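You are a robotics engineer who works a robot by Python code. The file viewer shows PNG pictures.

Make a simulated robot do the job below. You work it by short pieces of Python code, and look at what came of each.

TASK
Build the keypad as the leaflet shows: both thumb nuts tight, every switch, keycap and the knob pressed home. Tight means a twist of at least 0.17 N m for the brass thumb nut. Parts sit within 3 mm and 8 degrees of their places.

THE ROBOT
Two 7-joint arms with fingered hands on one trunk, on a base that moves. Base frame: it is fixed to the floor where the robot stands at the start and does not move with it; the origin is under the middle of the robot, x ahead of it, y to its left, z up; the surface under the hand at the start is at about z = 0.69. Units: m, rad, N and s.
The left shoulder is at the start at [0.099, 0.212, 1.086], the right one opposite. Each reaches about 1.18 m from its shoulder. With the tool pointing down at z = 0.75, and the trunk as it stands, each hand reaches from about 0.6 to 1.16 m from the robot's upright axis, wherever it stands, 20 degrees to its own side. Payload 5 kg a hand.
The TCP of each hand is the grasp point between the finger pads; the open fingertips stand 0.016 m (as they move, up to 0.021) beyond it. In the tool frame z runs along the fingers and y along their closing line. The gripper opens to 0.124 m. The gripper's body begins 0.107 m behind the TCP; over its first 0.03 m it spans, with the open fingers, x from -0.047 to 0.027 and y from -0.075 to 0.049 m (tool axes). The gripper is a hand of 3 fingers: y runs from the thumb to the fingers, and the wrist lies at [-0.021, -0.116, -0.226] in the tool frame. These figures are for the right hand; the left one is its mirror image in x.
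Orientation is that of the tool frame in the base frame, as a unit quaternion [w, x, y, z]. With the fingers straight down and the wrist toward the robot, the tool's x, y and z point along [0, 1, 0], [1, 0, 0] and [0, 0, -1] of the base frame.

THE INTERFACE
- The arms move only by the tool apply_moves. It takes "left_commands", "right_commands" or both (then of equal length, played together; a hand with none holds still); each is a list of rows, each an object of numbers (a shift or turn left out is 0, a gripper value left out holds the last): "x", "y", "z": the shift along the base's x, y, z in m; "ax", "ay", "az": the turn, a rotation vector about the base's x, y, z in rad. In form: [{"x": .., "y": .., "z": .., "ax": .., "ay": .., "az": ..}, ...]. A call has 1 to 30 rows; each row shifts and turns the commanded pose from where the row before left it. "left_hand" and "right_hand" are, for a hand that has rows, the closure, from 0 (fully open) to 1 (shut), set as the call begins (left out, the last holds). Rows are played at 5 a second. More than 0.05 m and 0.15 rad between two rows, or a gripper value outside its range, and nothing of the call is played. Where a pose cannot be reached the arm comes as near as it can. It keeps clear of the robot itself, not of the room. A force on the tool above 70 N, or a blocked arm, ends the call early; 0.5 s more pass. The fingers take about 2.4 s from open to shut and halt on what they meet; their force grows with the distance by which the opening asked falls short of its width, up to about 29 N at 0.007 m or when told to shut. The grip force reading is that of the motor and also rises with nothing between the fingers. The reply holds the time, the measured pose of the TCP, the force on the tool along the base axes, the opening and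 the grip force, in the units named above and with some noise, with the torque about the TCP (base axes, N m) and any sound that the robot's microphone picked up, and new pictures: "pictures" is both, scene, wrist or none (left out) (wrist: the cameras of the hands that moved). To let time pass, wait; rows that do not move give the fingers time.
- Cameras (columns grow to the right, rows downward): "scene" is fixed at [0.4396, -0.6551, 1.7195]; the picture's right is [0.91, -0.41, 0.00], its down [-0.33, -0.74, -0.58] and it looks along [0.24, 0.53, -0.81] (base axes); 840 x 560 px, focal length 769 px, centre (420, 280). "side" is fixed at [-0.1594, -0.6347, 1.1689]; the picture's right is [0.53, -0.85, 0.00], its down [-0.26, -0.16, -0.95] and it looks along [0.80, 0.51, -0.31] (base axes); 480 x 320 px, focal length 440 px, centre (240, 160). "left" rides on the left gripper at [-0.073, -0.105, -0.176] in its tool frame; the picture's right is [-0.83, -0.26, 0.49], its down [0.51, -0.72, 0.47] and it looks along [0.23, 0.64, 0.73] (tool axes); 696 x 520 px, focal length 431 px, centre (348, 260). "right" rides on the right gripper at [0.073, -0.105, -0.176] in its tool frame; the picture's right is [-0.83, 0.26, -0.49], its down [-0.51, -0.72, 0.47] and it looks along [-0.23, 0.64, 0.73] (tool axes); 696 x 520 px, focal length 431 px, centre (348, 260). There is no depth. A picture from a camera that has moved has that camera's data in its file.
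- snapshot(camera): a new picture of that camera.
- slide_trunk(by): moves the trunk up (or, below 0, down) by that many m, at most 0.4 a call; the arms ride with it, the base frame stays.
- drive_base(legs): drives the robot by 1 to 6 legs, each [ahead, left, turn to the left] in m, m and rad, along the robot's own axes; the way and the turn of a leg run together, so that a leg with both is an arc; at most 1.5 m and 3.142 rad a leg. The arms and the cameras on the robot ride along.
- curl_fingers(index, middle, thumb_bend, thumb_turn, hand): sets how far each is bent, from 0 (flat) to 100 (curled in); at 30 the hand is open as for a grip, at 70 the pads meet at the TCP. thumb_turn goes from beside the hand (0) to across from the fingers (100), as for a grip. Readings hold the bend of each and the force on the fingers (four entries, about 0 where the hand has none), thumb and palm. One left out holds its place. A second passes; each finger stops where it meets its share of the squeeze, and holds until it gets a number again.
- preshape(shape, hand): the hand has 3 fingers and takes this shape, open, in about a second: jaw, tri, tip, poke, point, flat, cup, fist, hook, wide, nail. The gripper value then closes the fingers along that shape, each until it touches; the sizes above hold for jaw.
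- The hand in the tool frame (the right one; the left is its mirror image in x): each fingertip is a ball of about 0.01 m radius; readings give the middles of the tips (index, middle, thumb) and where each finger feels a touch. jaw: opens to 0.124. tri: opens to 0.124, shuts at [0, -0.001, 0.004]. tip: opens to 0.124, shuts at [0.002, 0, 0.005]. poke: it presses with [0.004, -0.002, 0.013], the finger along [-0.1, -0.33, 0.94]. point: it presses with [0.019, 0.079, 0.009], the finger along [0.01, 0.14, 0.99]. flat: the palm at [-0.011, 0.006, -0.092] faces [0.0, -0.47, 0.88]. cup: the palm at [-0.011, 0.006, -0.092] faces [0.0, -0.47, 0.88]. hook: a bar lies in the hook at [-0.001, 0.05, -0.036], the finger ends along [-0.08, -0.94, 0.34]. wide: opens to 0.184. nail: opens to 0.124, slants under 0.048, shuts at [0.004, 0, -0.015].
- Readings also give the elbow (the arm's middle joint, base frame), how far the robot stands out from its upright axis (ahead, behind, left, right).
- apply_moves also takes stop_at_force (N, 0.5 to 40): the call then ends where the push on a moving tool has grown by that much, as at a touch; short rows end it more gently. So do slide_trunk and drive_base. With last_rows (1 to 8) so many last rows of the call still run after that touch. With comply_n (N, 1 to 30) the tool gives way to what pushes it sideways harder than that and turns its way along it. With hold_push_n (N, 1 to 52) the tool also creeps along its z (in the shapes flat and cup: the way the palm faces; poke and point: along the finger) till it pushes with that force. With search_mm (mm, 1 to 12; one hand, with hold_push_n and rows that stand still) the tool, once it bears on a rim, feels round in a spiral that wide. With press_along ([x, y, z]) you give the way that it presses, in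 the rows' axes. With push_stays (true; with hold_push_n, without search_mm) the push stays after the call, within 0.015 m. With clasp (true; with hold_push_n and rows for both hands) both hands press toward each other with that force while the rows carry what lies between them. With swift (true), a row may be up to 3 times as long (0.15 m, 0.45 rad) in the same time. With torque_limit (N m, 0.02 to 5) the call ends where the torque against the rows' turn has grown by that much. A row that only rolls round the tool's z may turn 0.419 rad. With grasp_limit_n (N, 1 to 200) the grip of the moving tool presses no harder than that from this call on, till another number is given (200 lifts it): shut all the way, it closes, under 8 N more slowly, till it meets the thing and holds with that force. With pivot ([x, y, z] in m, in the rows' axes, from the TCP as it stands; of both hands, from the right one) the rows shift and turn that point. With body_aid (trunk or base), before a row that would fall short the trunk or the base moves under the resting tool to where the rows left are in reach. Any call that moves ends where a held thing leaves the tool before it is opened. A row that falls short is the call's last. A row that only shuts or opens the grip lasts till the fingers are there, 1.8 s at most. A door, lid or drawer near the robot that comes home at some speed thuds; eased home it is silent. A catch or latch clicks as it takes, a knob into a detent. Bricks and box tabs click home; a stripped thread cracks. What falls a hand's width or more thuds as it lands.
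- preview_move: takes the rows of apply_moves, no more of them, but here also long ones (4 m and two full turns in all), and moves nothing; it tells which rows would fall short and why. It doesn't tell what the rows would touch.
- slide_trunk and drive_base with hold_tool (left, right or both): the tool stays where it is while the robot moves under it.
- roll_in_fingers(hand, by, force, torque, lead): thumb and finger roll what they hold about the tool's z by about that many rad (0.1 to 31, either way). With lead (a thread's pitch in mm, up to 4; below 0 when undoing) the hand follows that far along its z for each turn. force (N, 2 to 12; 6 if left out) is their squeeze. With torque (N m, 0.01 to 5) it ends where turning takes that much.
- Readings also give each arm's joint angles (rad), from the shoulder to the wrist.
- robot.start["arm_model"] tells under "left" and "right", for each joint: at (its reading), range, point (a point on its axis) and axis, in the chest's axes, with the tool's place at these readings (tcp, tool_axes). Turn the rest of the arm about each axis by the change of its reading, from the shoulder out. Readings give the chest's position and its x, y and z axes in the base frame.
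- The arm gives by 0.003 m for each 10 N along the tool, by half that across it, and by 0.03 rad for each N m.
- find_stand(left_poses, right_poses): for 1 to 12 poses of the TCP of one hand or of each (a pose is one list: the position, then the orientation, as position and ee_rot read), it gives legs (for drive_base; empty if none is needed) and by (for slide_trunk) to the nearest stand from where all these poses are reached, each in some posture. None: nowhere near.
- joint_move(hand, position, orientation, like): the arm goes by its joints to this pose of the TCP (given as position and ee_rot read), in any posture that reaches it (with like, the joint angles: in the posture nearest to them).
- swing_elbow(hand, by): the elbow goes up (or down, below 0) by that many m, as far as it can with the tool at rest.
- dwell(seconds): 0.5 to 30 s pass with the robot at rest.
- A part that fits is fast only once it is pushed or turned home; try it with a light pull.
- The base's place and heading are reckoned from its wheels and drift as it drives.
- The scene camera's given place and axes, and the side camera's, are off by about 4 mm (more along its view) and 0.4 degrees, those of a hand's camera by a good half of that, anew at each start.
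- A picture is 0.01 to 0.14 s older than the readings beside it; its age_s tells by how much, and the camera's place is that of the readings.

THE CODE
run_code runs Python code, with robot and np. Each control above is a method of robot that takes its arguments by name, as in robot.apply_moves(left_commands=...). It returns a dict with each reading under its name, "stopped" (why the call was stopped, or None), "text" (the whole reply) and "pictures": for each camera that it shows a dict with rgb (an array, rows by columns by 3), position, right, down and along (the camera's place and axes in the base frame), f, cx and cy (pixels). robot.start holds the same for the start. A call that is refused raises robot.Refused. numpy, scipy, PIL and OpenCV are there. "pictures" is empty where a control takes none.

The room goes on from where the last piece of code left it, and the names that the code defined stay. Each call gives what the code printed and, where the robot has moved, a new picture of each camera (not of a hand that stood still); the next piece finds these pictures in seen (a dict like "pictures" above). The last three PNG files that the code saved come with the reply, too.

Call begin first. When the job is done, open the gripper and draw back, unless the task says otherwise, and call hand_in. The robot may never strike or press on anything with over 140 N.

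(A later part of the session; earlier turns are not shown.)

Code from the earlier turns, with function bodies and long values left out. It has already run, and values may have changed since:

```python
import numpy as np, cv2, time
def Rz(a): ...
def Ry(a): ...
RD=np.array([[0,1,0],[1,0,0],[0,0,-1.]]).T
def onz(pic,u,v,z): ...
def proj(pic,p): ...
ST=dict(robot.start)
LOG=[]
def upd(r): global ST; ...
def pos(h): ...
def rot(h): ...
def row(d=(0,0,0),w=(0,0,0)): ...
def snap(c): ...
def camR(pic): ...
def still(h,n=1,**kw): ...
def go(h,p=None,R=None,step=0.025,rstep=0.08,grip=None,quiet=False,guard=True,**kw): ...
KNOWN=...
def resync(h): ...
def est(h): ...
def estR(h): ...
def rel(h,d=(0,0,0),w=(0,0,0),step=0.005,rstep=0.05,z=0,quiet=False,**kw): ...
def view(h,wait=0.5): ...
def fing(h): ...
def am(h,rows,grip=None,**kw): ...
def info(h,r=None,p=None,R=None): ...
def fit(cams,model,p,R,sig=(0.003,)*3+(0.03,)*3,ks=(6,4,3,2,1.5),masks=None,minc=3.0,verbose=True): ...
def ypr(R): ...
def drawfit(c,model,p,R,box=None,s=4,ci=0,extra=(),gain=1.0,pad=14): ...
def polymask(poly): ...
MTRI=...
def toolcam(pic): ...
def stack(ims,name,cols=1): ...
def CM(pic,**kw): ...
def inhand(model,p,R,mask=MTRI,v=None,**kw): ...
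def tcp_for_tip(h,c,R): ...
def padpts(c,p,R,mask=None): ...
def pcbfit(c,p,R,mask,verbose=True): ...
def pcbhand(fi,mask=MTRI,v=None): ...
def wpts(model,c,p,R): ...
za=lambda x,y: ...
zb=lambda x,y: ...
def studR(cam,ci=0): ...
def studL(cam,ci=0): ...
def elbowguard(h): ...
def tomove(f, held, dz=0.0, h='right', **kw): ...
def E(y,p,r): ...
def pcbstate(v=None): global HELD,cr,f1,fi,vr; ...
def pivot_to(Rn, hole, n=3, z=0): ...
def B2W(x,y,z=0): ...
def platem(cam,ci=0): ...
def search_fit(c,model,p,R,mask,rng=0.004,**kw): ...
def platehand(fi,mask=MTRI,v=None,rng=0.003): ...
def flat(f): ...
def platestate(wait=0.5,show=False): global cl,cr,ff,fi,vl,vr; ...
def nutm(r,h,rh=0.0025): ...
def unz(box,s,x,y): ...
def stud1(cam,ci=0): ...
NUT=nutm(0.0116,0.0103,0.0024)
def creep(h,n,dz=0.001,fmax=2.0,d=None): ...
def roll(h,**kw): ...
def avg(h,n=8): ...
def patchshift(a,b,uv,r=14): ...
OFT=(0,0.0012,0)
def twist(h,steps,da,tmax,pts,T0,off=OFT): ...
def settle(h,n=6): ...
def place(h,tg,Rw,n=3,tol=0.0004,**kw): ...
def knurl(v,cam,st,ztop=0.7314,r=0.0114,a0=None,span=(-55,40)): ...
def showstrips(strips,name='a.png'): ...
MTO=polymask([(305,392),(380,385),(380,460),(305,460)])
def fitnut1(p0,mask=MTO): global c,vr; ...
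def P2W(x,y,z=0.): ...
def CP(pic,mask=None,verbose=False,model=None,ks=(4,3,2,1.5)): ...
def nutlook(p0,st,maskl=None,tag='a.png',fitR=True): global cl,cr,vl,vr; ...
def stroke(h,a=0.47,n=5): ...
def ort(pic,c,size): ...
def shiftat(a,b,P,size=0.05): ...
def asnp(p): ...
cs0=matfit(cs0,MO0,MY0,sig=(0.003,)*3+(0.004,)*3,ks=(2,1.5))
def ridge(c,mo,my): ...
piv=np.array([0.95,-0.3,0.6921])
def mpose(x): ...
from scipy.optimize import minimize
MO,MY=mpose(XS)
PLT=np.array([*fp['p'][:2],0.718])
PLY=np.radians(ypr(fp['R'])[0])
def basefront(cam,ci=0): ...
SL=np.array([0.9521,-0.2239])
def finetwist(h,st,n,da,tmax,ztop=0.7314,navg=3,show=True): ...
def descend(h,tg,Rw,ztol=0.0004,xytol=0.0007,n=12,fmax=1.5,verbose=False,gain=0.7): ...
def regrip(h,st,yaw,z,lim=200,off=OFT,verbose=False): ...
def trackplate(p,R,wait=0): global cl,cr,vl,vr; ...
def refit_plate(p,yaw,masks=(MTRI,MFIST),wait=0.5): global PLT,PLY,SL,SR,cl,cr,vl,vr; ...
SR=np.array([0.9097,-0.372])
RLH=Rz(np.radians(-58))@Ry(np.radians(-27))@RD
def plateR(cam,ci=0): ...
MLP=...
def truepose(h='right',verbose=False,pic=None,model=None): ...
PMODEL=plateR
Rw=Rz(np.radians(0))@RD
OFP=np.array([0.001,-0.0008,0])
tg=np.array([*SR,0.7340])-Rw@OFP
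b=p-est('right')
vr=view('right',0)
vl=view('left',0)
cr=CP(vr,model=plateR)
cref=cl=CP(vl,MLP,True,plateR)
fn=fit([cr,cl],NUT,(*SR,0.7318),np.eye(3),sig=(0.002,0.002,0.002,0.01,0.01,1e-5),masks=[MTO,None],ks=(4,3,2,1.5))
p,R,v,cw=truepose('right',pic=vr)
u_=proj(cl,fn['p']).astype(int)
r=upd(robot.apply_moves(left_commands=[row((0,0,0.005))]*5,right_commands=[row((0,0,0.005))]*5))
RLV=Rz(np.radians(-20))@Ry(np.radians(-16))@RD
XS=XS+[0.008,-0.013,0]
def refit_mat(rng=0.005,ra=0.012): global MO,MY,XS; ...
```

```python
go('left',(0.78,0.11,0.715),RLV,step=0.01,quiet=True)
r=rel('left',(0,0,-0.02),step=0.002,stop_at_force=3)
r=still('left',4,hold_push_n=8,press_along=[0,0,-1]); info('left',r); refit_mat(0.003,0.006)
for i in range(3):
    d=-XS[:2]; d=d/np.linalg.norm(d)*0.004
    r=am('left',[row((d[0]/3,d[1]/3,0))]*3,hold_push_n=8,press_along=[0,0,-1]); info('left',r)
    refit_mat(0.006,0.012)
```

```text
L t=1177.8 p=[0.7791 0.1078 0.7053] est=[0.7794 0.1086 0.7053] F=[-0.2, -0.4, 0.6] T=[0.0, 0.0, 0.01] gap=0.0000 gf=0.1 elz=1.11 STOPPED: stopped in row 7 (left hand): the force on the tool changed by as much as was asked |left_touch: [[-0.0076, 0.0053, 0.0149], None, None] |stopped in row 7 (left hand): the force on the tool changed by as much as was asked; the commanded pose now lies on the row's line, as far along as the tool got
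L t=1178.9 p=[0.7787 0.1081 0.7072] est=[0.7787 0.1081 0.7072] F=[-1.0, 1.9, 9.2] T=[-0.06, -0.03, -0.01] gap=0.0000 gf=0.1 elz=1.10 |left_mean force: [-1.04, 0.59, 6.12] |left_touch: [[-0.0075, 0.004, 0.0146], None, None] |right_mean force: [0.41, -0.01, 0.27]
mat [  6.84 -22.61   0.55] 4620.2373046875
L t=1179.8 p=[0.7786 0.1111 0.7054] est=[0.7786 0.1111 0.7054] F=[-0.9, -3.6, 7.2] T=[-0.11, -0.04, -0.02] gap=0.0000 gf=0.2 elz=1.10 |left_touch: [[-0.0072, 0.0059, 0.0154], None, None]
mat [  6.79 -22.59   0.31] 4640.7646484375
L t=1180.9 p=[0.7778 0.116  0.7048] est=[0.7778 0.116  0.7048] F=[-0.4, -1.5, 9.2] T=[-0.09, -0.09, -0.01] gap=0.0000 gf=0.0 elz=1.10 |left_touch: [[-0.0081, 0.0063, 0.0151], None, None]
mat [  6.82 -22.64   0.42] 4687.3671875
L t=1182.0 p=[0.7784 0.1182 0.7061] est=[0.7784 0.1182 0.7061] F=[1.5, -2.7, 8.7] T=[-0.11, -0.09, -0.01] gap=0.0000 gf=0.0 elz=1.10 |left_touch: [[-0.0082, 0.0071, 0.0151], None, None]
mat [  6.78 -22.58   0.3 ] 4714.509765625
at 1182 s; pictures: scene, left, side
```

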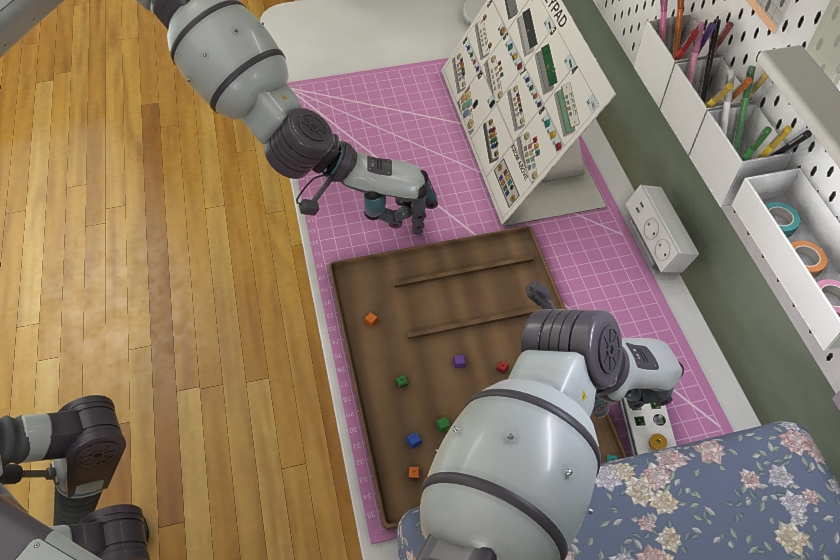

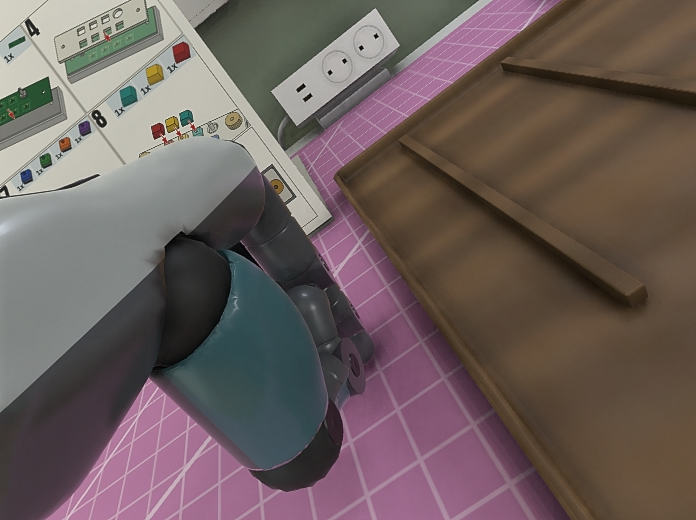

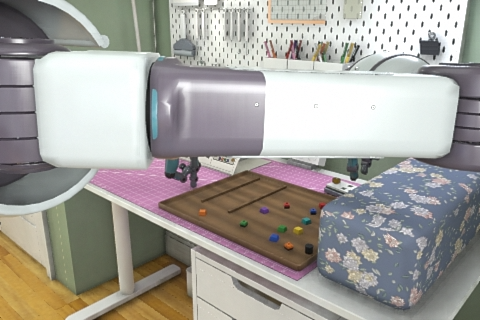

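```python
rel('left',(0,0,0.06),step=0.012,quiet=True)
RLF=Rz(np.radians(-15))@RD
go('left',(0.755,0.16,0.77),RLF,step=0.02,quiet=True)
upd(robot.preshape(shape='wide',hand='left')); fing('left')
go('left',(0.755,0.16,0.72),RLF,step=0.01,stop_at_force=3)
r=rel('left',(0,0,-0.045),step=0.0025,stop_at_force=3); fing('left')
r=still('left',4,hold_push_n=10,press_along=[0,0,-1]); info('left',r); refit_mat(0.003,0.006)
for i in range(2):
    d=-XS[:2]; d=d/np.linalg.norm(d)*0.004
    r=am('left',[row((d[0]/3,d[1]/3,0))]*3,hold_push_n=10,press_along=[0,0,-1]); info('left',r)
    refit_mat(0.006,0.012)
```

```text
(resync left [-0.4  0.3 -6.3] [0.007 0.007 0.001] )
  tips [[-0.0076, 0.1003, -0.0172], [0.0163, 0.098, -0.0171], [-0.0018, -0.0994, -0.0131]] forces [0.0, 0.0, 0.0, 0.0, 0.1, 0.0] gap 0.1753 gf 0.1
L t=1188.1 p=[0.7547 0.1624 0.7217] est=[0.7549 0.1611 0.7208] F=[0.2, 0.5, -0.5] T=[0.0, -0.04, -0.02] gap=0.1835 gf=0.0 elz=1.14 eR=[0.004, -0.002, 0.004]
L t=1192.1 p=[0.7561 0.1611 0.6858] est=[0.7549 0.1611 0.6858] F=[0.3, 0.1, 1.4] T=[-0.02, -0.09, -0.01] gap=0.1835 gf=0.1 elz=1.11 STOPPED: stopped in row 17 (left hand): the force on the tool changed by as much as was asked |left_touch: [None, [0.01, 0.1077, -0.0078], None] |stopped in row 17 (left hand): the force on the tool changed by as much as was asked; the commanded pose now lies on the row's line, as far along as the tool got
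  tips [[-0.0083, 0.103, -0.0187], [0.0157, 0.1023, -0.0185], [0.0, -0.1031, -0.0206]] forces [0.1, 0.9, 0.0, 0.0, 0.1, 0.0] gap 0.1835 gf 0.1
L t=1193.2 p=[0.7566 0.162  0.6838] est=[0.7566 0.162  0.6838] F=[-2.3, 1.1, 9.3] T=[0.03, -0.27, 0.08] gap=0.1835 gf=0.1 elz=1.11 |left_mean force: [-0.34, 0.83, 7.15] |left_touch: [None, [0.0116, 0.1077, -0.0084], [-0.0006, -0.1043, -0.0109]] |right_mean force: [0.03, -0.1, -0.01]
mat [  6.82 -22.64   0.42] 4908.6943359375
L t=1194.3 p=[0.7535 0.1627 0.6829] est=[0.7535 0.1627 0.6829] F=[1.5, -2.3, 10.2] T=[0.02, -0.16, -0.03] gap=0.1830 gf=0.1 elz=1.11 |left_touch: [None, [0.0124, 0.1088, -0.0089], [-0.0009, -0.1033, -0.0113]]
mat [  6.8  -22.63   0.4 ] 4931.3134765625
L t=1195.3 p=[0.7542 0.1671 0.6837] est=[0.7542 0.1671 0.6837] F=[0.6, -3.9, 12.0] T=[0.06, -0.16, 0.0] gap=0.1834 gf=0.1 elz=1.11 |left_touch: [None, [0.0112, 0.1061, -0.0075], [0.0004, -0.1029, -0.0107]]
mat [  6.76 -22.6    0.18] 5009.0048828125
at 1195 s; pictures: scene, left, side
```

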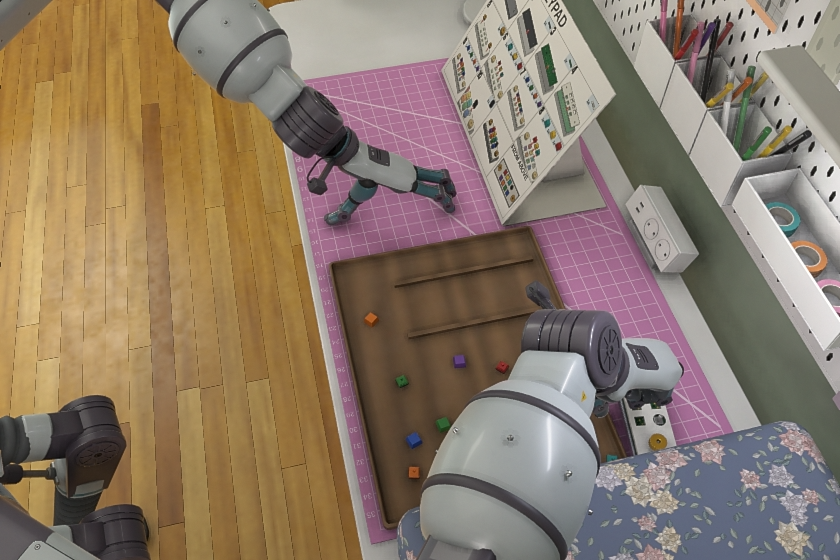

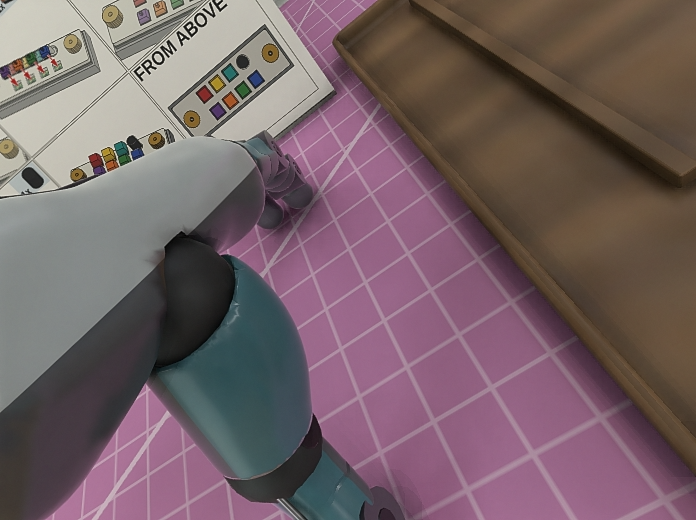

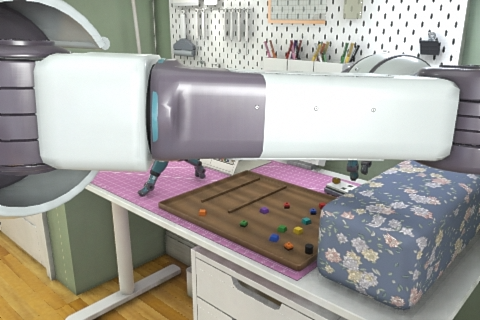

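```python
for i in range(3):
    d=-XS[:2]; d=d/np.linalg.norm(d)*0.004
    r=am('left',[row((d[0]/3,d[1]/3,0))]*3,hold_push_n=15,press_along=[0,0,-1]); info('left',r); print(ST['left_finger forces'])
    refit_mat(0.006,0.012)
```

```text
L t=1196.3 p=[0.7518 0.1703 0.6838] est=[0.7518 0.1703 0.6838] F=[1.2, -5.5, 15.1] T=[0.11, -0.23, -0.04] gap=0.1834 gf=0.1 elz=1.11 |left_touch: [None, [0.0121, 0.1076, -0.0093], [0.0, -0.1027, -0.0107]]
[0.1, 8.0, 0.0, 0.0, 6.4, 0.0]
mat [  6.75 -22.57   0.21] 5075.8916015625
L t=1197.3 p=[0.7491 0.1748 0.6837] est=[0.7491 0.1748 0.6837] F=[2.0, -6.4, 14.7] T=[0.09, -0.19, -0.09] gap=0.1833 gf=0.1 elz=1.11 |left_touch: [None, [0.0108, 0.1075, -0.0083], [0.0003, -0.103, -0.0107]]
[0.0, 7.9, 0.0, 0.0, 6.5, 0.1]
mat [  6.76 -22.61   0.31] 5091.8974609375
L t=1198.2 p=[0.7493 0.1785 0.683 ] est=[0.7493 0.1785 0.683 ] F=[2.2, -6.3, 14.4] T=[0.1, -0.2, -0.02] gap=0.1833 gf=0.0 elz=1.11 |left_touch: [None, [0.0107, 0.1074, -0.0081], [0.0007, -0.1049, -0.0118]]
[0.1, 8.2, 0.0, 0.0, 6.4, 0.0]
mat [  6.82 -22.6    0.51] 5077.046875
at 1198 s; pictures: scene, left, side
```

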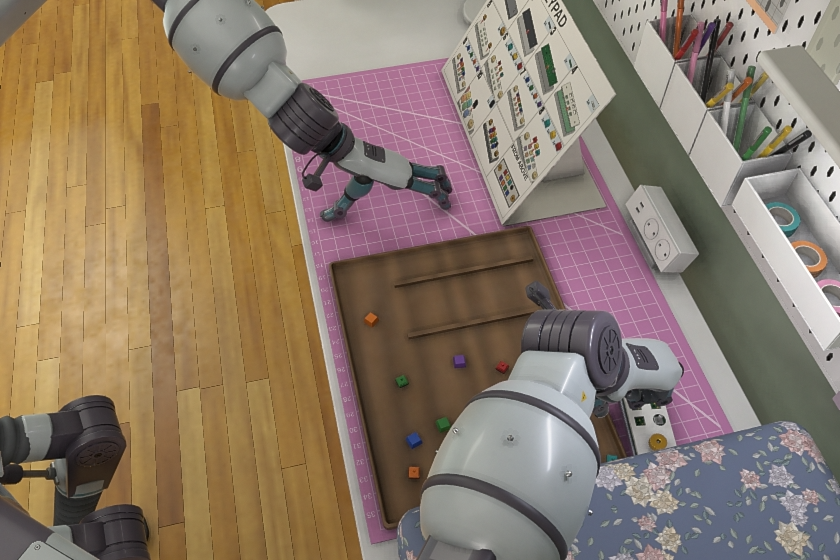

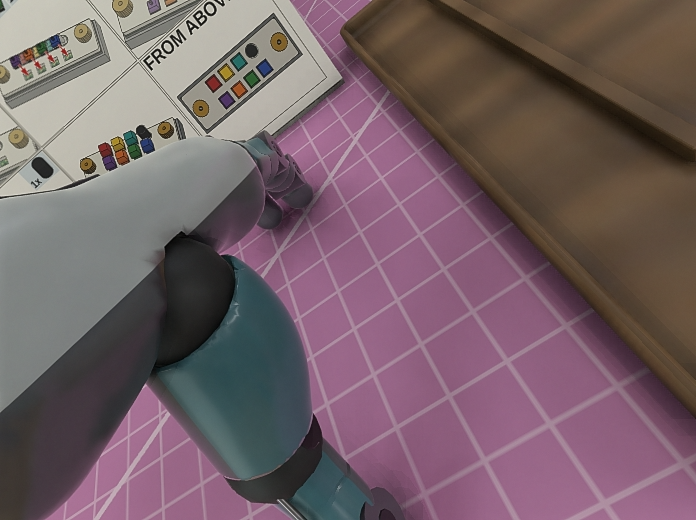

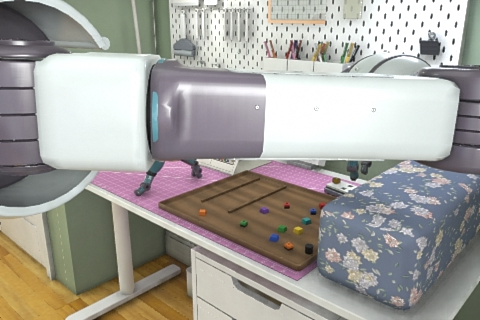

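```python
rel('left',(0,0,0.085),step=0.012,quiet=True); resync('left')
upd(robot.preshape(shape='poke',hand='left'))
go('left',(0.82,0.0,0.81),Rz(np.radians(-40))@Ry(np.radians(-20))@RD,step=0.02,quiet=True)
go('left',(0.945,-0.255,0.785),RLH,step=0.02)
refit_mat(0.003,0.006)
vr=view('right'); cr=CM(vr)
pR=onz(cr,369,344,0.7316); print(pR)
p0=np.array([*pR[:2],0.718])+Rz(PLY)@[0,0.074,0]
f=refit_plate(p0,PLY,masks=(MTRI,MLP))
stack([drawfit(cr,platem,PLT,Rz(PLY),s=2.6,pad=30),drawfit(cl,platem,PLT,Rz(PLY),s=2.6,pad=30)],'a.png',2)
```

```text
(resync left [-2.6  3.8 -7.3] [0.    0.013 0.003] )
L t=1208.1 p=[ 0.9459 -0.2569  0.7841] est=[ 0.9458 -0.2567  0.7842] F=[0.2, -0.1, 0.8] T=[-0.01, 0.04, -0.01] gap=0.0000 gf=0.0 elz=1.14 eR=[0.005, 0.001, 0.002]
mat [  6.75 -22.56   0.43] 2820.768798828125
  mat x [ 0.1 -0.9 -0.   0.3  1.4 -0.5] n 138 med 0.14 sd [0.4  0.43 0.37 1.15 1.4  0.74]
[ 0.9186 -0.3902  0.7316]
  fit p [ 0.9452 -0.3206  0.7175] ypr [-20.24  -0.18  -0.05] dx [ 1.3  0.1 -0.5 -1.9 -2.6 -4.9] inl 531/597 med 0.12 sd [0.1  0.09 0.12 1.72 1.69 1.68]
at 1209 s; pictures: scene, left, side, a.png
```

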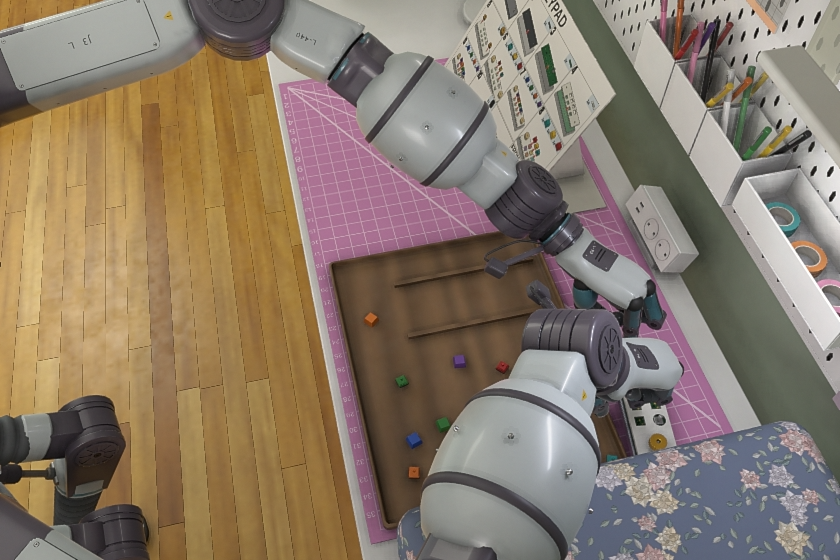

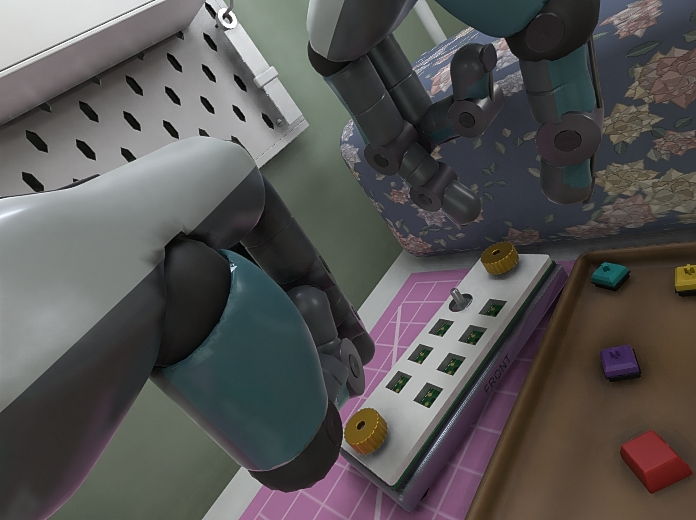

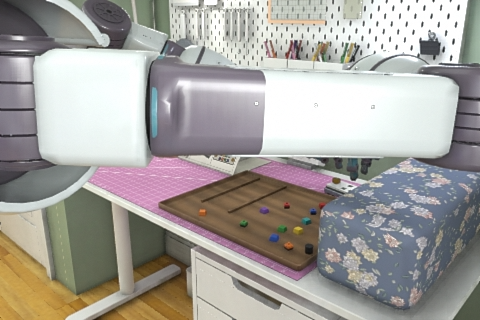

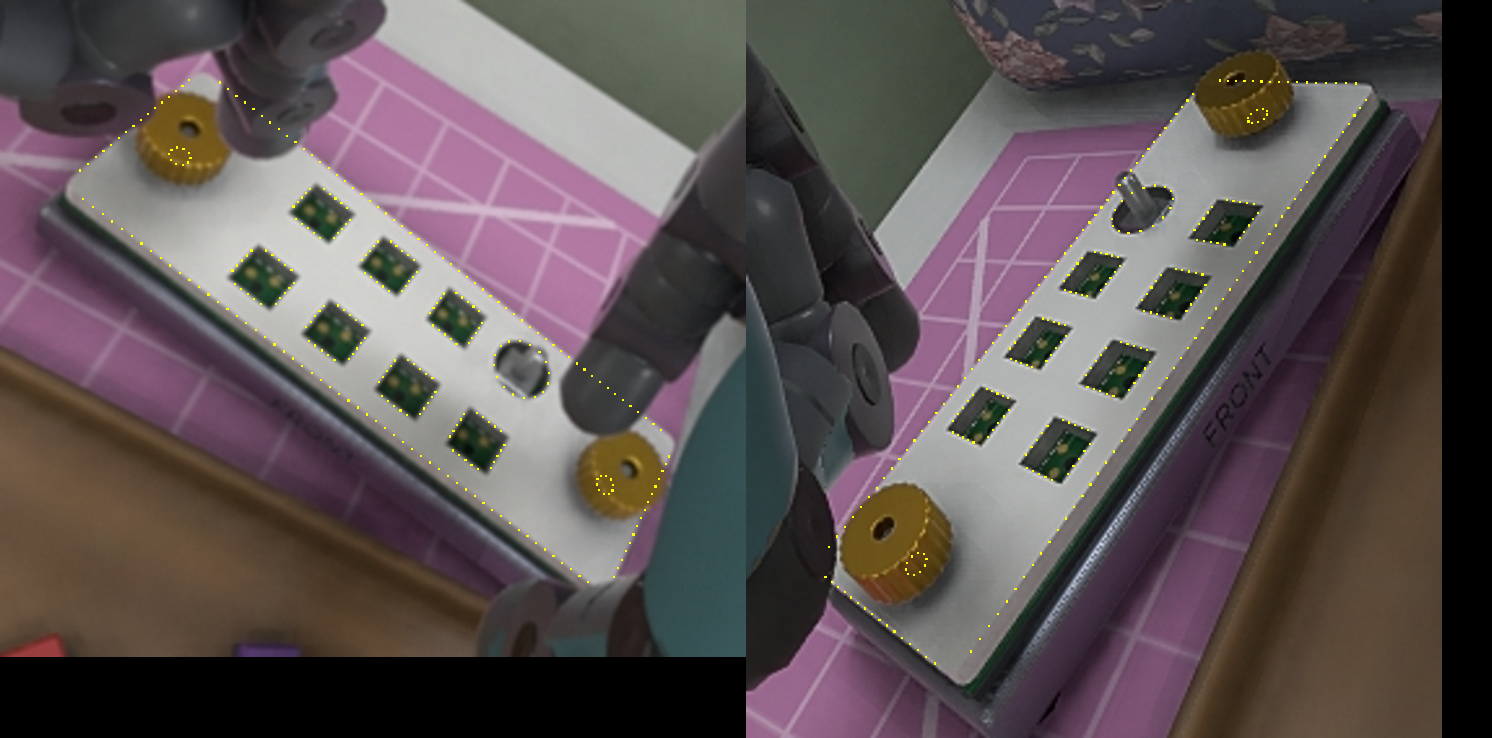

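```python
ud=Rz(np.radians(76))@np.array([1.,0,0])
ball=np.array([*SL,0.7325])-0.0275*ud
tg=ball-RLH@np.array([-0.004,0.0015,0.0043])
go('left',tg+[0,0,0.02],RLH,step=0.01,quiet=True)
r=go('left',tg+[0,0,0.003],RLH,step=0.004,stop_at_force=2.5)
F=creep('left',7,0.0008,1.0)
rel('left',(0,0,0.0014),z=2)
def quickplate(masks=(MTRI,MLP)):
    global PLT,PLY,SR,SL,vr,vl,cr,cl
    vr=view('right',0); vl=view('left',0); cr=CM(vr,verbose=False); cl=CM(vl,verbose=False); best=None
    for k in (0.003,0,0.0015):
        f=fit([cr,cl],platem,PLT+k*ud,Rz(PLY),sig=(0.003,0.003,0.001,0.01,0.01,0.03),masks=list(masks),ks=(6,4,3,2,1.5),verbose=False)
        if best is None or f['inl']>best['inl']: best=f
    f=best; PLT=np.array([*f['p'][:2],0.718]); PLY=np.radians(ypr(f['R'])[0]); SR=P2W(0,-0.074)[:2]; SL=P2W(0,0.074)[:2]
    return f
for i in range(5):
    r=rel('left',0.003*ud,step=0.0015,z=2,quiet=True); f=quickplate()
    print(i,pos('left'),ST['left_mean force'],f['p'],np.round(ypr(f['R']),1),f['inl'],r.get('left_touch'))
    if np.linalg.norm(ST['left_mean force'])>14 or r['stopped']: break
refit_mat(0.006,0.009)
```

```text
L t=1211.8 p=[ 0.9648 -0.2738  0.7394] est=[ 0.9654 -0.2732  0.7389] F=[-0.3, 0.6, 0.9] T=[0.07, -0.06, 0.03] gap=0.0000 gf=0.1 elz=1.09 eR=[-0.0, -0.005, 0.001]
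   z=0.7383 F [-0.2  -0.25 -0.22] gap 0.0 []
   z=0.7371 F [-0.05  0.02  0.02] gap 0.0 []
   z=0.7360 F [-0.12  0.24 -0.23] gap 0.0 []
   z=0.7352 F [-0.04  0.11 -0.43] gap 0.0 []
   z=0.7346 F [0.09 0.27 0.12] gap 0.0 []
   z=0.7340 F [-0.24  0.07  0.07] gap 0.0 []
   z=0.7331 F [-0.38  0.23 -0.18] gap 0.0 []
L t=1219.4 p=[ 0.9649 -0.2713  0.7348] est=[ 0.9654 -0.2723  0.7345] F=[-0.2, 0.2, 0.2] T=[0.05, 0.02, 0.02] gap=0.0000 gf=0.2 elz=1.09 |left_mean force: [0.17, 0.23, 0.24] |right_mean force: [0.08, -0.07, 0.14]
0 [ 0.9665 -0.2686  0.7349] [0.47, 0.32, 0.06] [ 0.9452 -0.3206  0.7175] [-20.3  -0.2  -0.1] 478 None
1 [ 0.9683 -0.2668  0.7344] [-0.02, -0.14, 0.01] [ 0.9452 -0.3206  0.7175] [-20.3  -0.1  -0.1] 481 None
2 [ 0.9675 -0.2642  0.7342] [0.22, 0.03, 0.02] [ 0.9452 -0.3206  0.7175] [-20.3  -0.2  -0.1] 493 None
3 [ 0.9668 -0.2617  0.7338] [-0.49, -2.58, -0.87] [ 0.9453 -0.3206  0.7175] [-20.3  -0.2  -0.1] 492 [[-0.0001, -0.0033, 0.001], None, None]
4 [ 0.9681 -0.2608  0.7348] [-2.24, -6.25, -0.46] [ 0.9452 -0.3206  0.7175] [-20.3  -0.2  -0.1] 492 [[0.0, -0.0025, 0.0013], None, None]
mat [  6.82 -22.38   0.56] 2399.84033203125
at 1225 s; pictures: scene, left, side
```

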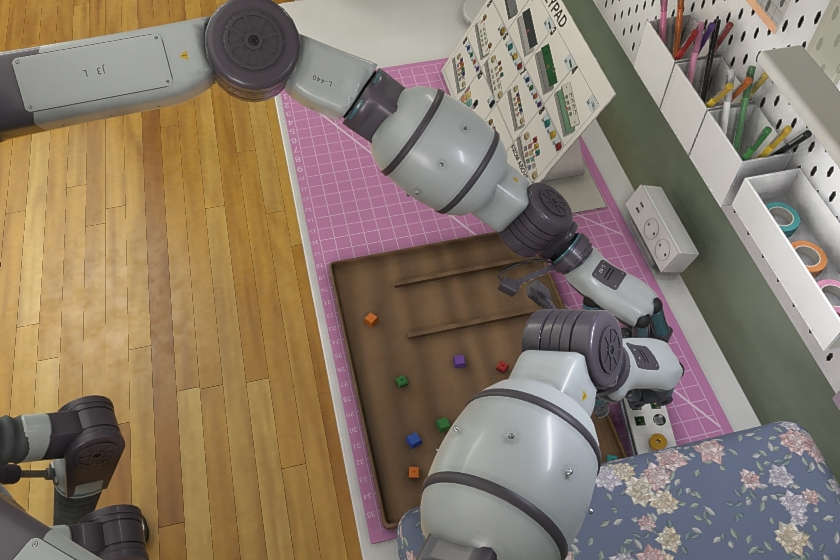

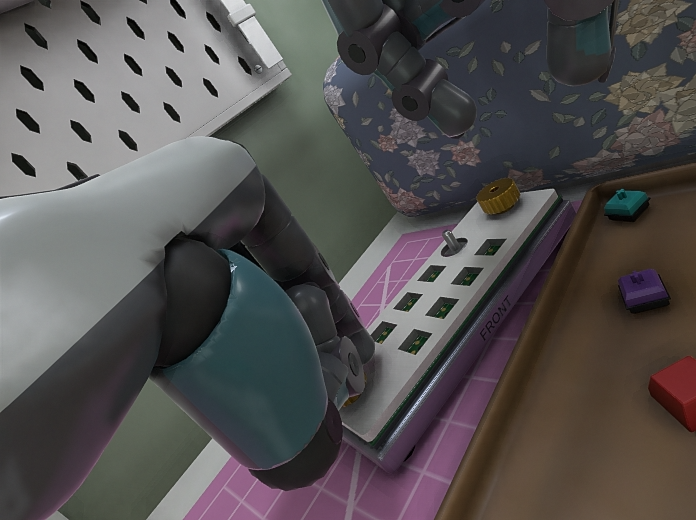

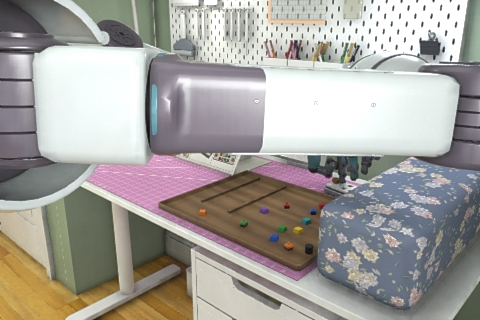

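```python
P_start=PLT.copy()
for i in range(11):
    r=rel('left',0.003*ud,step=0.0015,z=2,quiet=True); f=quickplate()
    if i%2==1: refit_mat(0.006,0.009)
    print(i,pos('left'),ST['left_mean force'],f['p'],np.round(ypr(f['R']),1),f['inl'],r.get('left_touch'))
    if np.linalg.norm(ST['left_mean force'])>15 or r['stopped'] or f['inl']<350 or np.linalg.norm(PLT-P_start)>0.024 or abs(ypr(f['R'])[1])>1.5: break
```

```text
0 [ 0.9695 -0.2571  0.736 ] [-0.74, -7.56, 0.18] [ 0.9457 -0.3191  0.7176] [-20.2  -0.2  -0.1] 491 [[-0.0003, -0.0027, 0.002], None, None]
mat [  8.21 -17.93   2.97] 2404.30126953125
1 [ 0.9718 -0.2544  0.7355] [-0.92, -7.38, 0.38] [ 0.9448 -0.3159  0.7188] [-19.6   0.2   0.2] 422 [[0.0, -0.0042, 0.001], None, None]
2 [ 0.9702 -0.2517  0.7342] [-1.38, -7.59, 0.32] [ 0.9476 -0.3126  0.7175] [-19.7  -0.2  -0.2] 503 [[-0.0005, -0.0042, 0.0008], None, None]
mat [  8.81 -15.16   4.85] 2482.4951171875
3 [ 0.9716 -0.2499  0.7332] [-0.14, -7.95, 0.62] [ 0.9477 -0.3118  0.7176] [-19.5  -0.2  -0.1] 505 [[0.0, -0.0039, 0.0013], None, None]
4 [ 0.9721 -0.246   0.7333] [-1.18, -7.81, 0.45] [ 0.9487 -0.307   0.7176] [-19.   -0.2  -0.1] 510 [[-0.0005, -0.0056, 0.0002], None, None]
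mat [ 8.84 -6.25  8.78] 2526.1181640625
5 [ 0.9735 -0.242   0.7345] [0.67, -4.99, -0.13] [ 0.9481 -0.3044  0.7171] [-18.7  -0.3  -0. ] 338 [[-0.0008, -0.0105, -0.0006], None, None]
at 1231 s; pictures: scene, left, side
```

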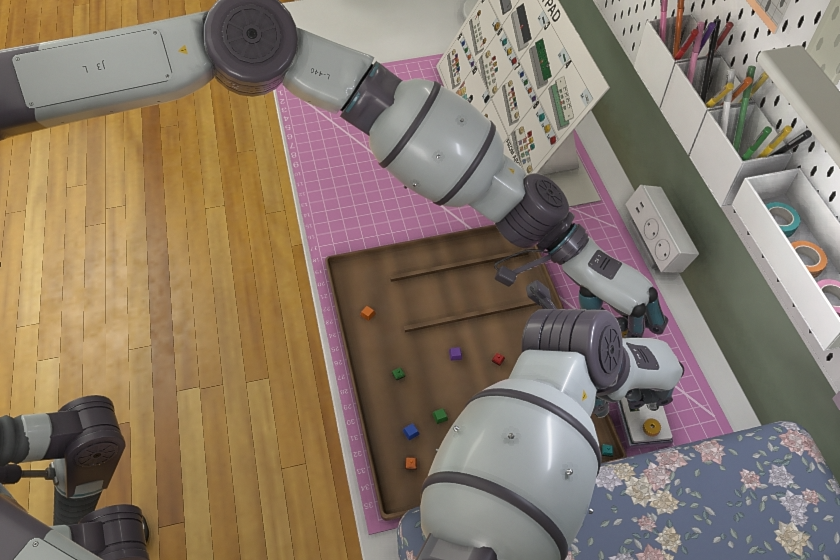

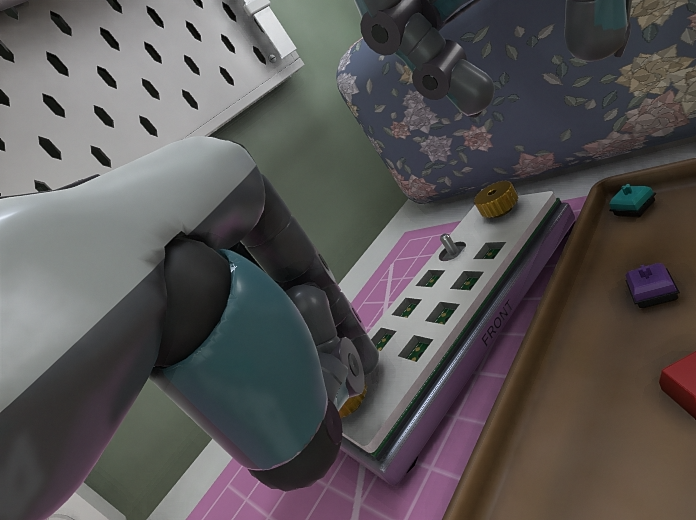

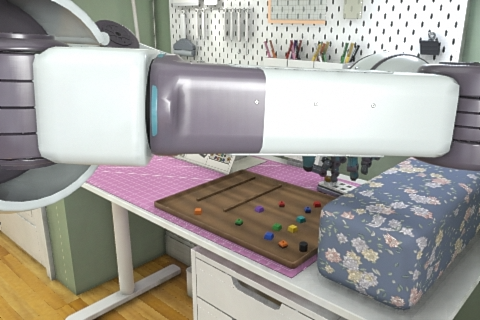

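```python
f=quickplate(); print(f['p'],np.round(ypr(f['R']),1),f['inl'])
tip=pos('left')+rot('left')@np.array(ST['left_fingertips'][0]); print('tip rel nut',tip-[*SL,0.7315])
ud=Rz(np.radians(88))@np.array([1.,0,0])
for i in range(2):
    r=rel('left',0.003*ud,step=0.0015,z=2,quiet=True); refit_mat(0.006,0.009); f=quickplate()
    print(i,pos('left'),ST['left_mean force'],f['p'],np.round(ypr(f['R']),1),f['inl'],r.get('left_touch'))
    if np.linalg.norm(ST['left_mean force'])>12 or r['stopped']: break
r=rel('left',-0.009*Rz(np.radians(80))@np.array([1.,0,0]),step=0.003,z=2)
r=rel('left',(0,0,0.04),step=0.005,stop_at_force=3)
refit_mat(0.004,0.009); f=quickplate(); print(f['p'],np.round(ypr(f['R']),1),f['inl'],SR)
```

```text
[ 0.9486 -0.2973  0.7176] [-18.6  -0.1  -0.1] 505
tip rel nut [-0.006  -0.0146 -0.0001]
mat [ 8.87 -4.28  8.72] 2608.4423828125
0 [ 0.9753 -0.2389  0.7346] [-0.48, -6.69, -0.17] [ 0.9489 -0.2942  0.7176] [-18.4  -0.1  -0.1] 512 [[-0.0025, -0.0125, -0.0023], None, None]
mat [ 9.41 -2.84  9.99] 2621.1650390625
1 [ 0.9744 -0.2356  0.7346] [-1.06, -6.13, -0.17] [ 0.9497 -0.2911  0.7176] [-18.   -0.2  -0.1] 516 [[-0.0007, -0.0091, -0.0016], None, None]
L t=1235.0 p=[ 0.9727 -0.2432  0.7327] est=[ 0.9723 -0.2446  0.7341] F=[-0.5, 0.3, -0.7] T=[0.03, -0.01, 0.04] gap=0.0000 gf=0.0 elz=1.09 |left_mean force: [-0.2, 0.02, 0.15] |right_mean force: [-0.22, -0.16, 0.26]
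L t=1237.0 p=[ 0.9733 -0.2423  0.7738] est=[ 0.9726 -0.2441  0.7741] F=[0.1, -0.5, 0.4] T=[0.0, -0.01, 0.01] gap=0.0000 gf=0.1 elz=1.12
mat [ 9.38 -2.76 10.04] 3043.108642578125
[ 0.9497 -0.2911  0.7175] [-18.1  -0.3  -0.2] 561 [ 0.9267 -0.3614]
at 1237 s; pictures: scene, left, side
```

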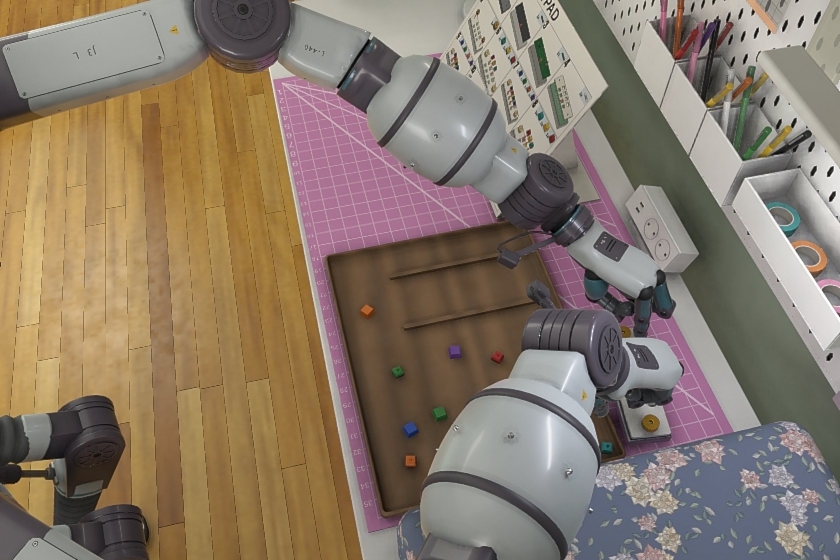

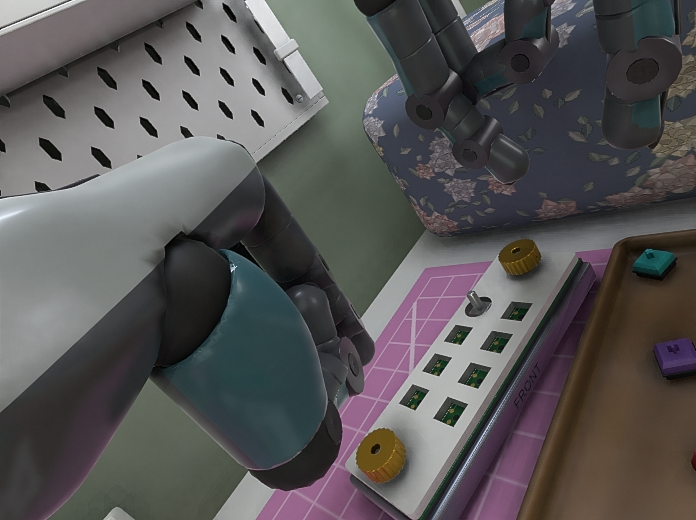

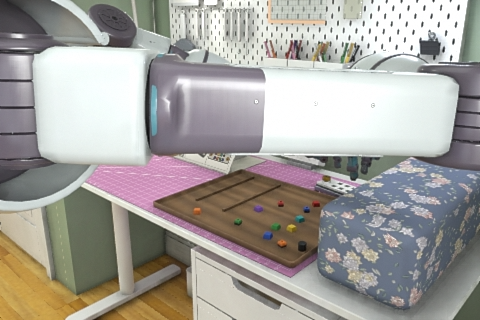

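```python
def plateR(cam,ci=0):
    M=np.vstack(platem(cam,ci)); return [M[M[:,1]<0.03]]
PMODEL=plateR
upd(robot.preshape(shape='tri',hand='right')); still('right',6,grip=0.73)
vr=view('right',0); vl=view('left',0); cr=CP(vr,model=plateR,verbose=True); cref=cl=CP(vl,MLP,True)
fn=fit([cr,cl],NUT,(*SR,0.7318),np.eye(3),sig=(0.002,0.002,0.002,0.01,0.01,1e-5),masks=[MTRI,None],ks=(4,3,2,1.5)); print(SR)
Rw=Rz(np.radians(0))@RD; SR=fn['p'][:2].copy(); tg=np.array([*SR,0.7348])-Rw@np.array(OFT)
go('right',tg+[0,0,0.03],Rw,step=0.01,stop_at_force=3,quiet=True)
p,R,v,cw=truepose('right',True); b=p-est('right'); print(b)
go('right',tg-b+[0,0,0.005],Rw,step=0.005,stop_at_force=3)
ok,e=descend('right',tg,Rw,verbose=True,xytol=0.0006)
def squeeze(h,lims,gapmin=0.0095):
    for i,l in enumerate(lims):
        r=still(h,5 if i==0 else 2,grip=1.0,grasp_limit_n=l); t=np.array(ST[h+'_fingertips'])
        print('   lim',l,'gap',ST[h+'_finger_gap'],'gf',ST[h+'_grasp_force'],'F',ST[h+'_wrist_force'],'Tz',ST[h+'_ft_torque'][2],'z',pos(h)[2],np.round(t[:,:2]*1000,1).tolist(),ST[h+'_finger forces'])
        if ST[h+'_finger_gap']<gapmin or np.linalg.norm(ST[h+'_wrist_force'])>5.5: return False
    return True
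if ok and abs(e[2])<0.0007: print(squeeze('right',[14,20,24]))
```

```text
fit p [ 0.9492 -0.291   0.7185] ypr [-17.96  -0.02  -0.01] dx [-0.5  0.   0.5 -0.4 -0.3  1.7] inl 204/218 med 0.25 sd [0.24 0.12 0.38 1.93 1.87 2.38]
  fit p [ 0.9488 -0.2903  0.7183] ypr [-17.92  -0.03   0.02] dx [-0.9  0.8  0.3  0.2 -0.6  2.5] inl 278/320 med 0.05 sd [0.19 0.21 0.24 1.6  1.45 1.7 ]
  fit p [ 0.9265 -0.3608  0.732 ] ypr [0.   0.06 0.24] dx [-0.2  0.6  0.2  4.1  1.  -0. ] inl 86/99 med 0.35 sd [0.21 0.26 0.26 8.72 9.06 0.01]
[ 0.9267 -0.3614]
  fit p [ 0.9494 -0.2912  0.7182] ypr [-17.95  -0.04  -0.  ] dx [-0.3 -0.1  0.2 -0.2 -0.6  2. ] inl 206/222 med 0.17 sd [0.17 0.07 0.3  1.88 1.86 1.71]
[ 0.0014 -0.0021 -0.001 ]
R t=1246.0 p=[ 0.9237 -0.3592  0.7406] est=[ 0.9238 -0.3589  0.7407] F=[0.0, 0.0, 0.3] T=[-0.02, -0.01, 0.02] gap=0.0343 gf=0.1 elz=1.03 eR=[0.001, 0.004, 0.0]
   e [ 0.9 -0.4 -5.6] [-0.002 -0.006  0.004] [-0.25 -0.04 -0.34] 196
   e [-0.1 -0.1 -1.6] [-0.002 -0.006  0.004] [-0.33 -0.04 -0.07] 194
   e [ 0.4 -0.2 -0.3] [-0.002 -0.006  0.004] [0.26 0.05 0.1 ] 189
  descend 2 err [ 0.4 -0.2 -0.3] [-0.002 -0.006  0.004] F [0.26 0.05 0.1 ] ok
   lim 14 gap 0.0132 gf 14.1 F [0.5, 2.5, 0.6] Tz 0.04 z 0.7351 [[12.4, 14.6], [-12.8, 17.1], [0.0, -18.3]] [8.2, 6.9, 0.1, 0.1, 12.6, 0.1]
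   lim 20 gap 0.0112 gf 20.0 F [-0.4, 2.9, 1.1] Tz 0.08 z 0.7355 [[12.7, 13.0], [-12.8, 17.6], [-0.2, -16.6]] [10.1, 9.6, 0.1, 0.0, 17.7, 0.0]
   lim 24 gap 0.0109 gf 23.7 F [-0.7, 2.6, 0.8] Tz 0.05 z 0.7354 [[12.7, 13.0], [-11.5, 17.4], [-0.2, -16.6]] [12.4, 13.6, 0.0, 0.0, 22.2, 0.1]
True
at 1252 s; pictures: scene, right, side
```

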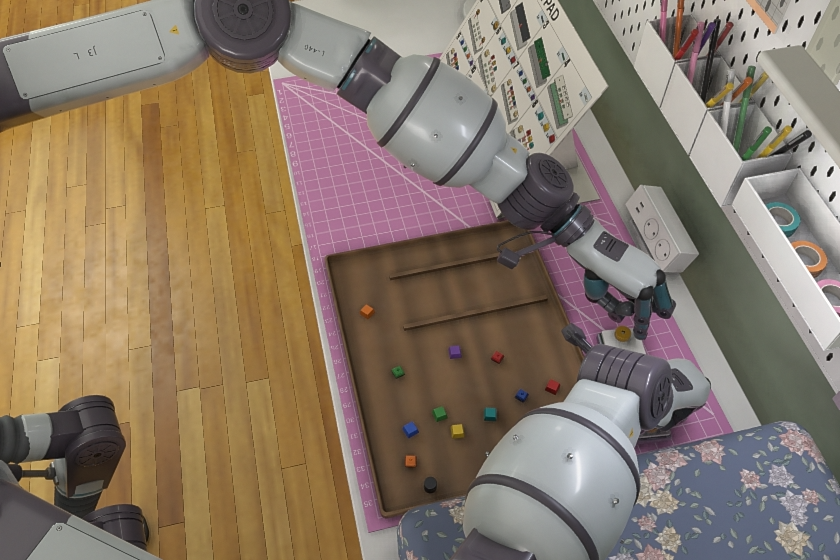

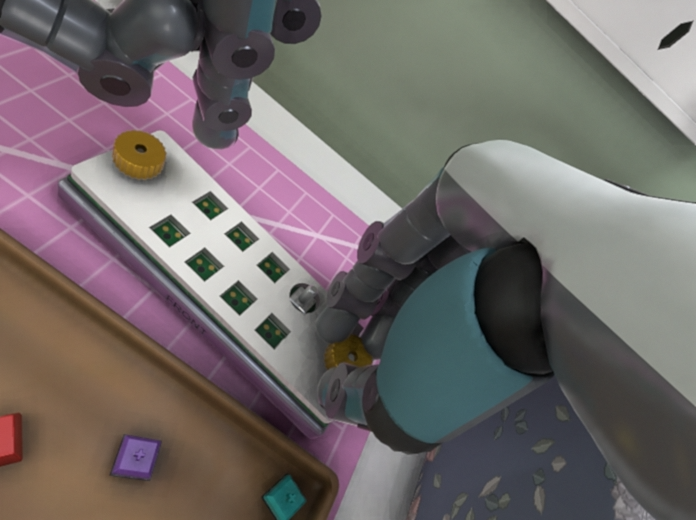

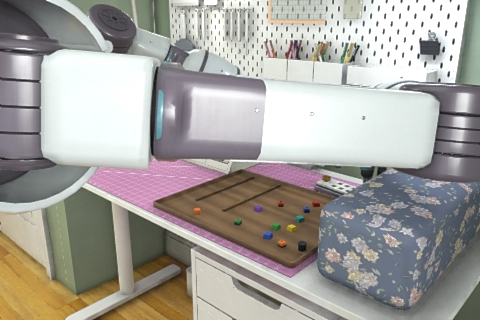

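```python
def finetwist(h,st,n,da,tmax,ztop=0.7317,navg=2,show=True,OF=None):
    OF=np.array(OFT if OF is None else OF)
    strips=[knurl(snap('left'),cref,st,ztop,span=(-70,70))]
    F,T=avg(h,2); print('start T %.3f'%T[2],np.round(F,1),'gap',ST[h+'_finger_gap']); out=[]
    for i in range(n):
        o=estR(h)@OF; d=o-Rz(-da)@o
        d[:2]+=np.clip(F[:2]*0.00012,-0.0006,0.0006)*(np.linalg.norm(F[:2])>1.5)
        r=am(h,[row(d,(0,0,-da))]); T1=ST[h+'_ft_torque'][2]
        ex=[(k,r[k]) for k in r if k not in KNOWN and 'touch' not in k and 'mean' not in k]
        F,T=avg(h,navg); Tz=(navg*T[2]+T1)/(navg+1)-np.cross(o,F)[2]; out.append(Tz)
        strips.append(knurl(snap('left'),cref,st,ztop,span=(-70,70)))
        print(' ',i,'yaw %.1f'%ypr(rot(h)@RD.T)[0],'T %.3f'%Tz,np.round(F,1),ST[h+'_finger_gap'],ex or '')
        if Tz>tmax or abs(F[2])>3 or np.linalg.norm(F[:2])>5.5 or r['stopped'] or ST[h+'_finger_gap']<0.007: break
    if show: showstrips(strips)
    return out,F
def letgo(h,g=0.70):
    r=still(h,4,grip=g); print('  open: F',ST[h+'_wrist_force'],'fingers',ST[h+'_finger forces'],r.get(h+'_touch'))
if squeeze('right',[27],0.008):
    o,F=finetwist('right',SR,7,0.06,0.26)
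letgo('right')
```

```text
lim 27 gap 0.0109 gf 27.0 F [-1.8, 4.1, 0.7] Tz 0.09 z 0.7353 [[12.4, 11.9], [-13.2, 17.1], [-0.2, -16.6]] [14.4, 15.3, 0.0, 0.2, 25.1, 0.0]
start T 0.070 [-1.4  3.8  0. ] gap 0.0109
  0 yaw -3.2 T 0.121 [-1.2  4.9  1. ] 0.011 
  (resync right [1.5 1.5 5.6] [ 0.005 -0.007 -0.004] )
  1 yaw -7.0 T 0.019 [2.  3.4 7.3] 0.0088 
  open: F [0.4, -0.5, 0.0] fingers [0.1, 0.0, 0.0, 0.0, 0.0, 0.0] None
at 1259 s; pictures: scene, right, side, a.png
```

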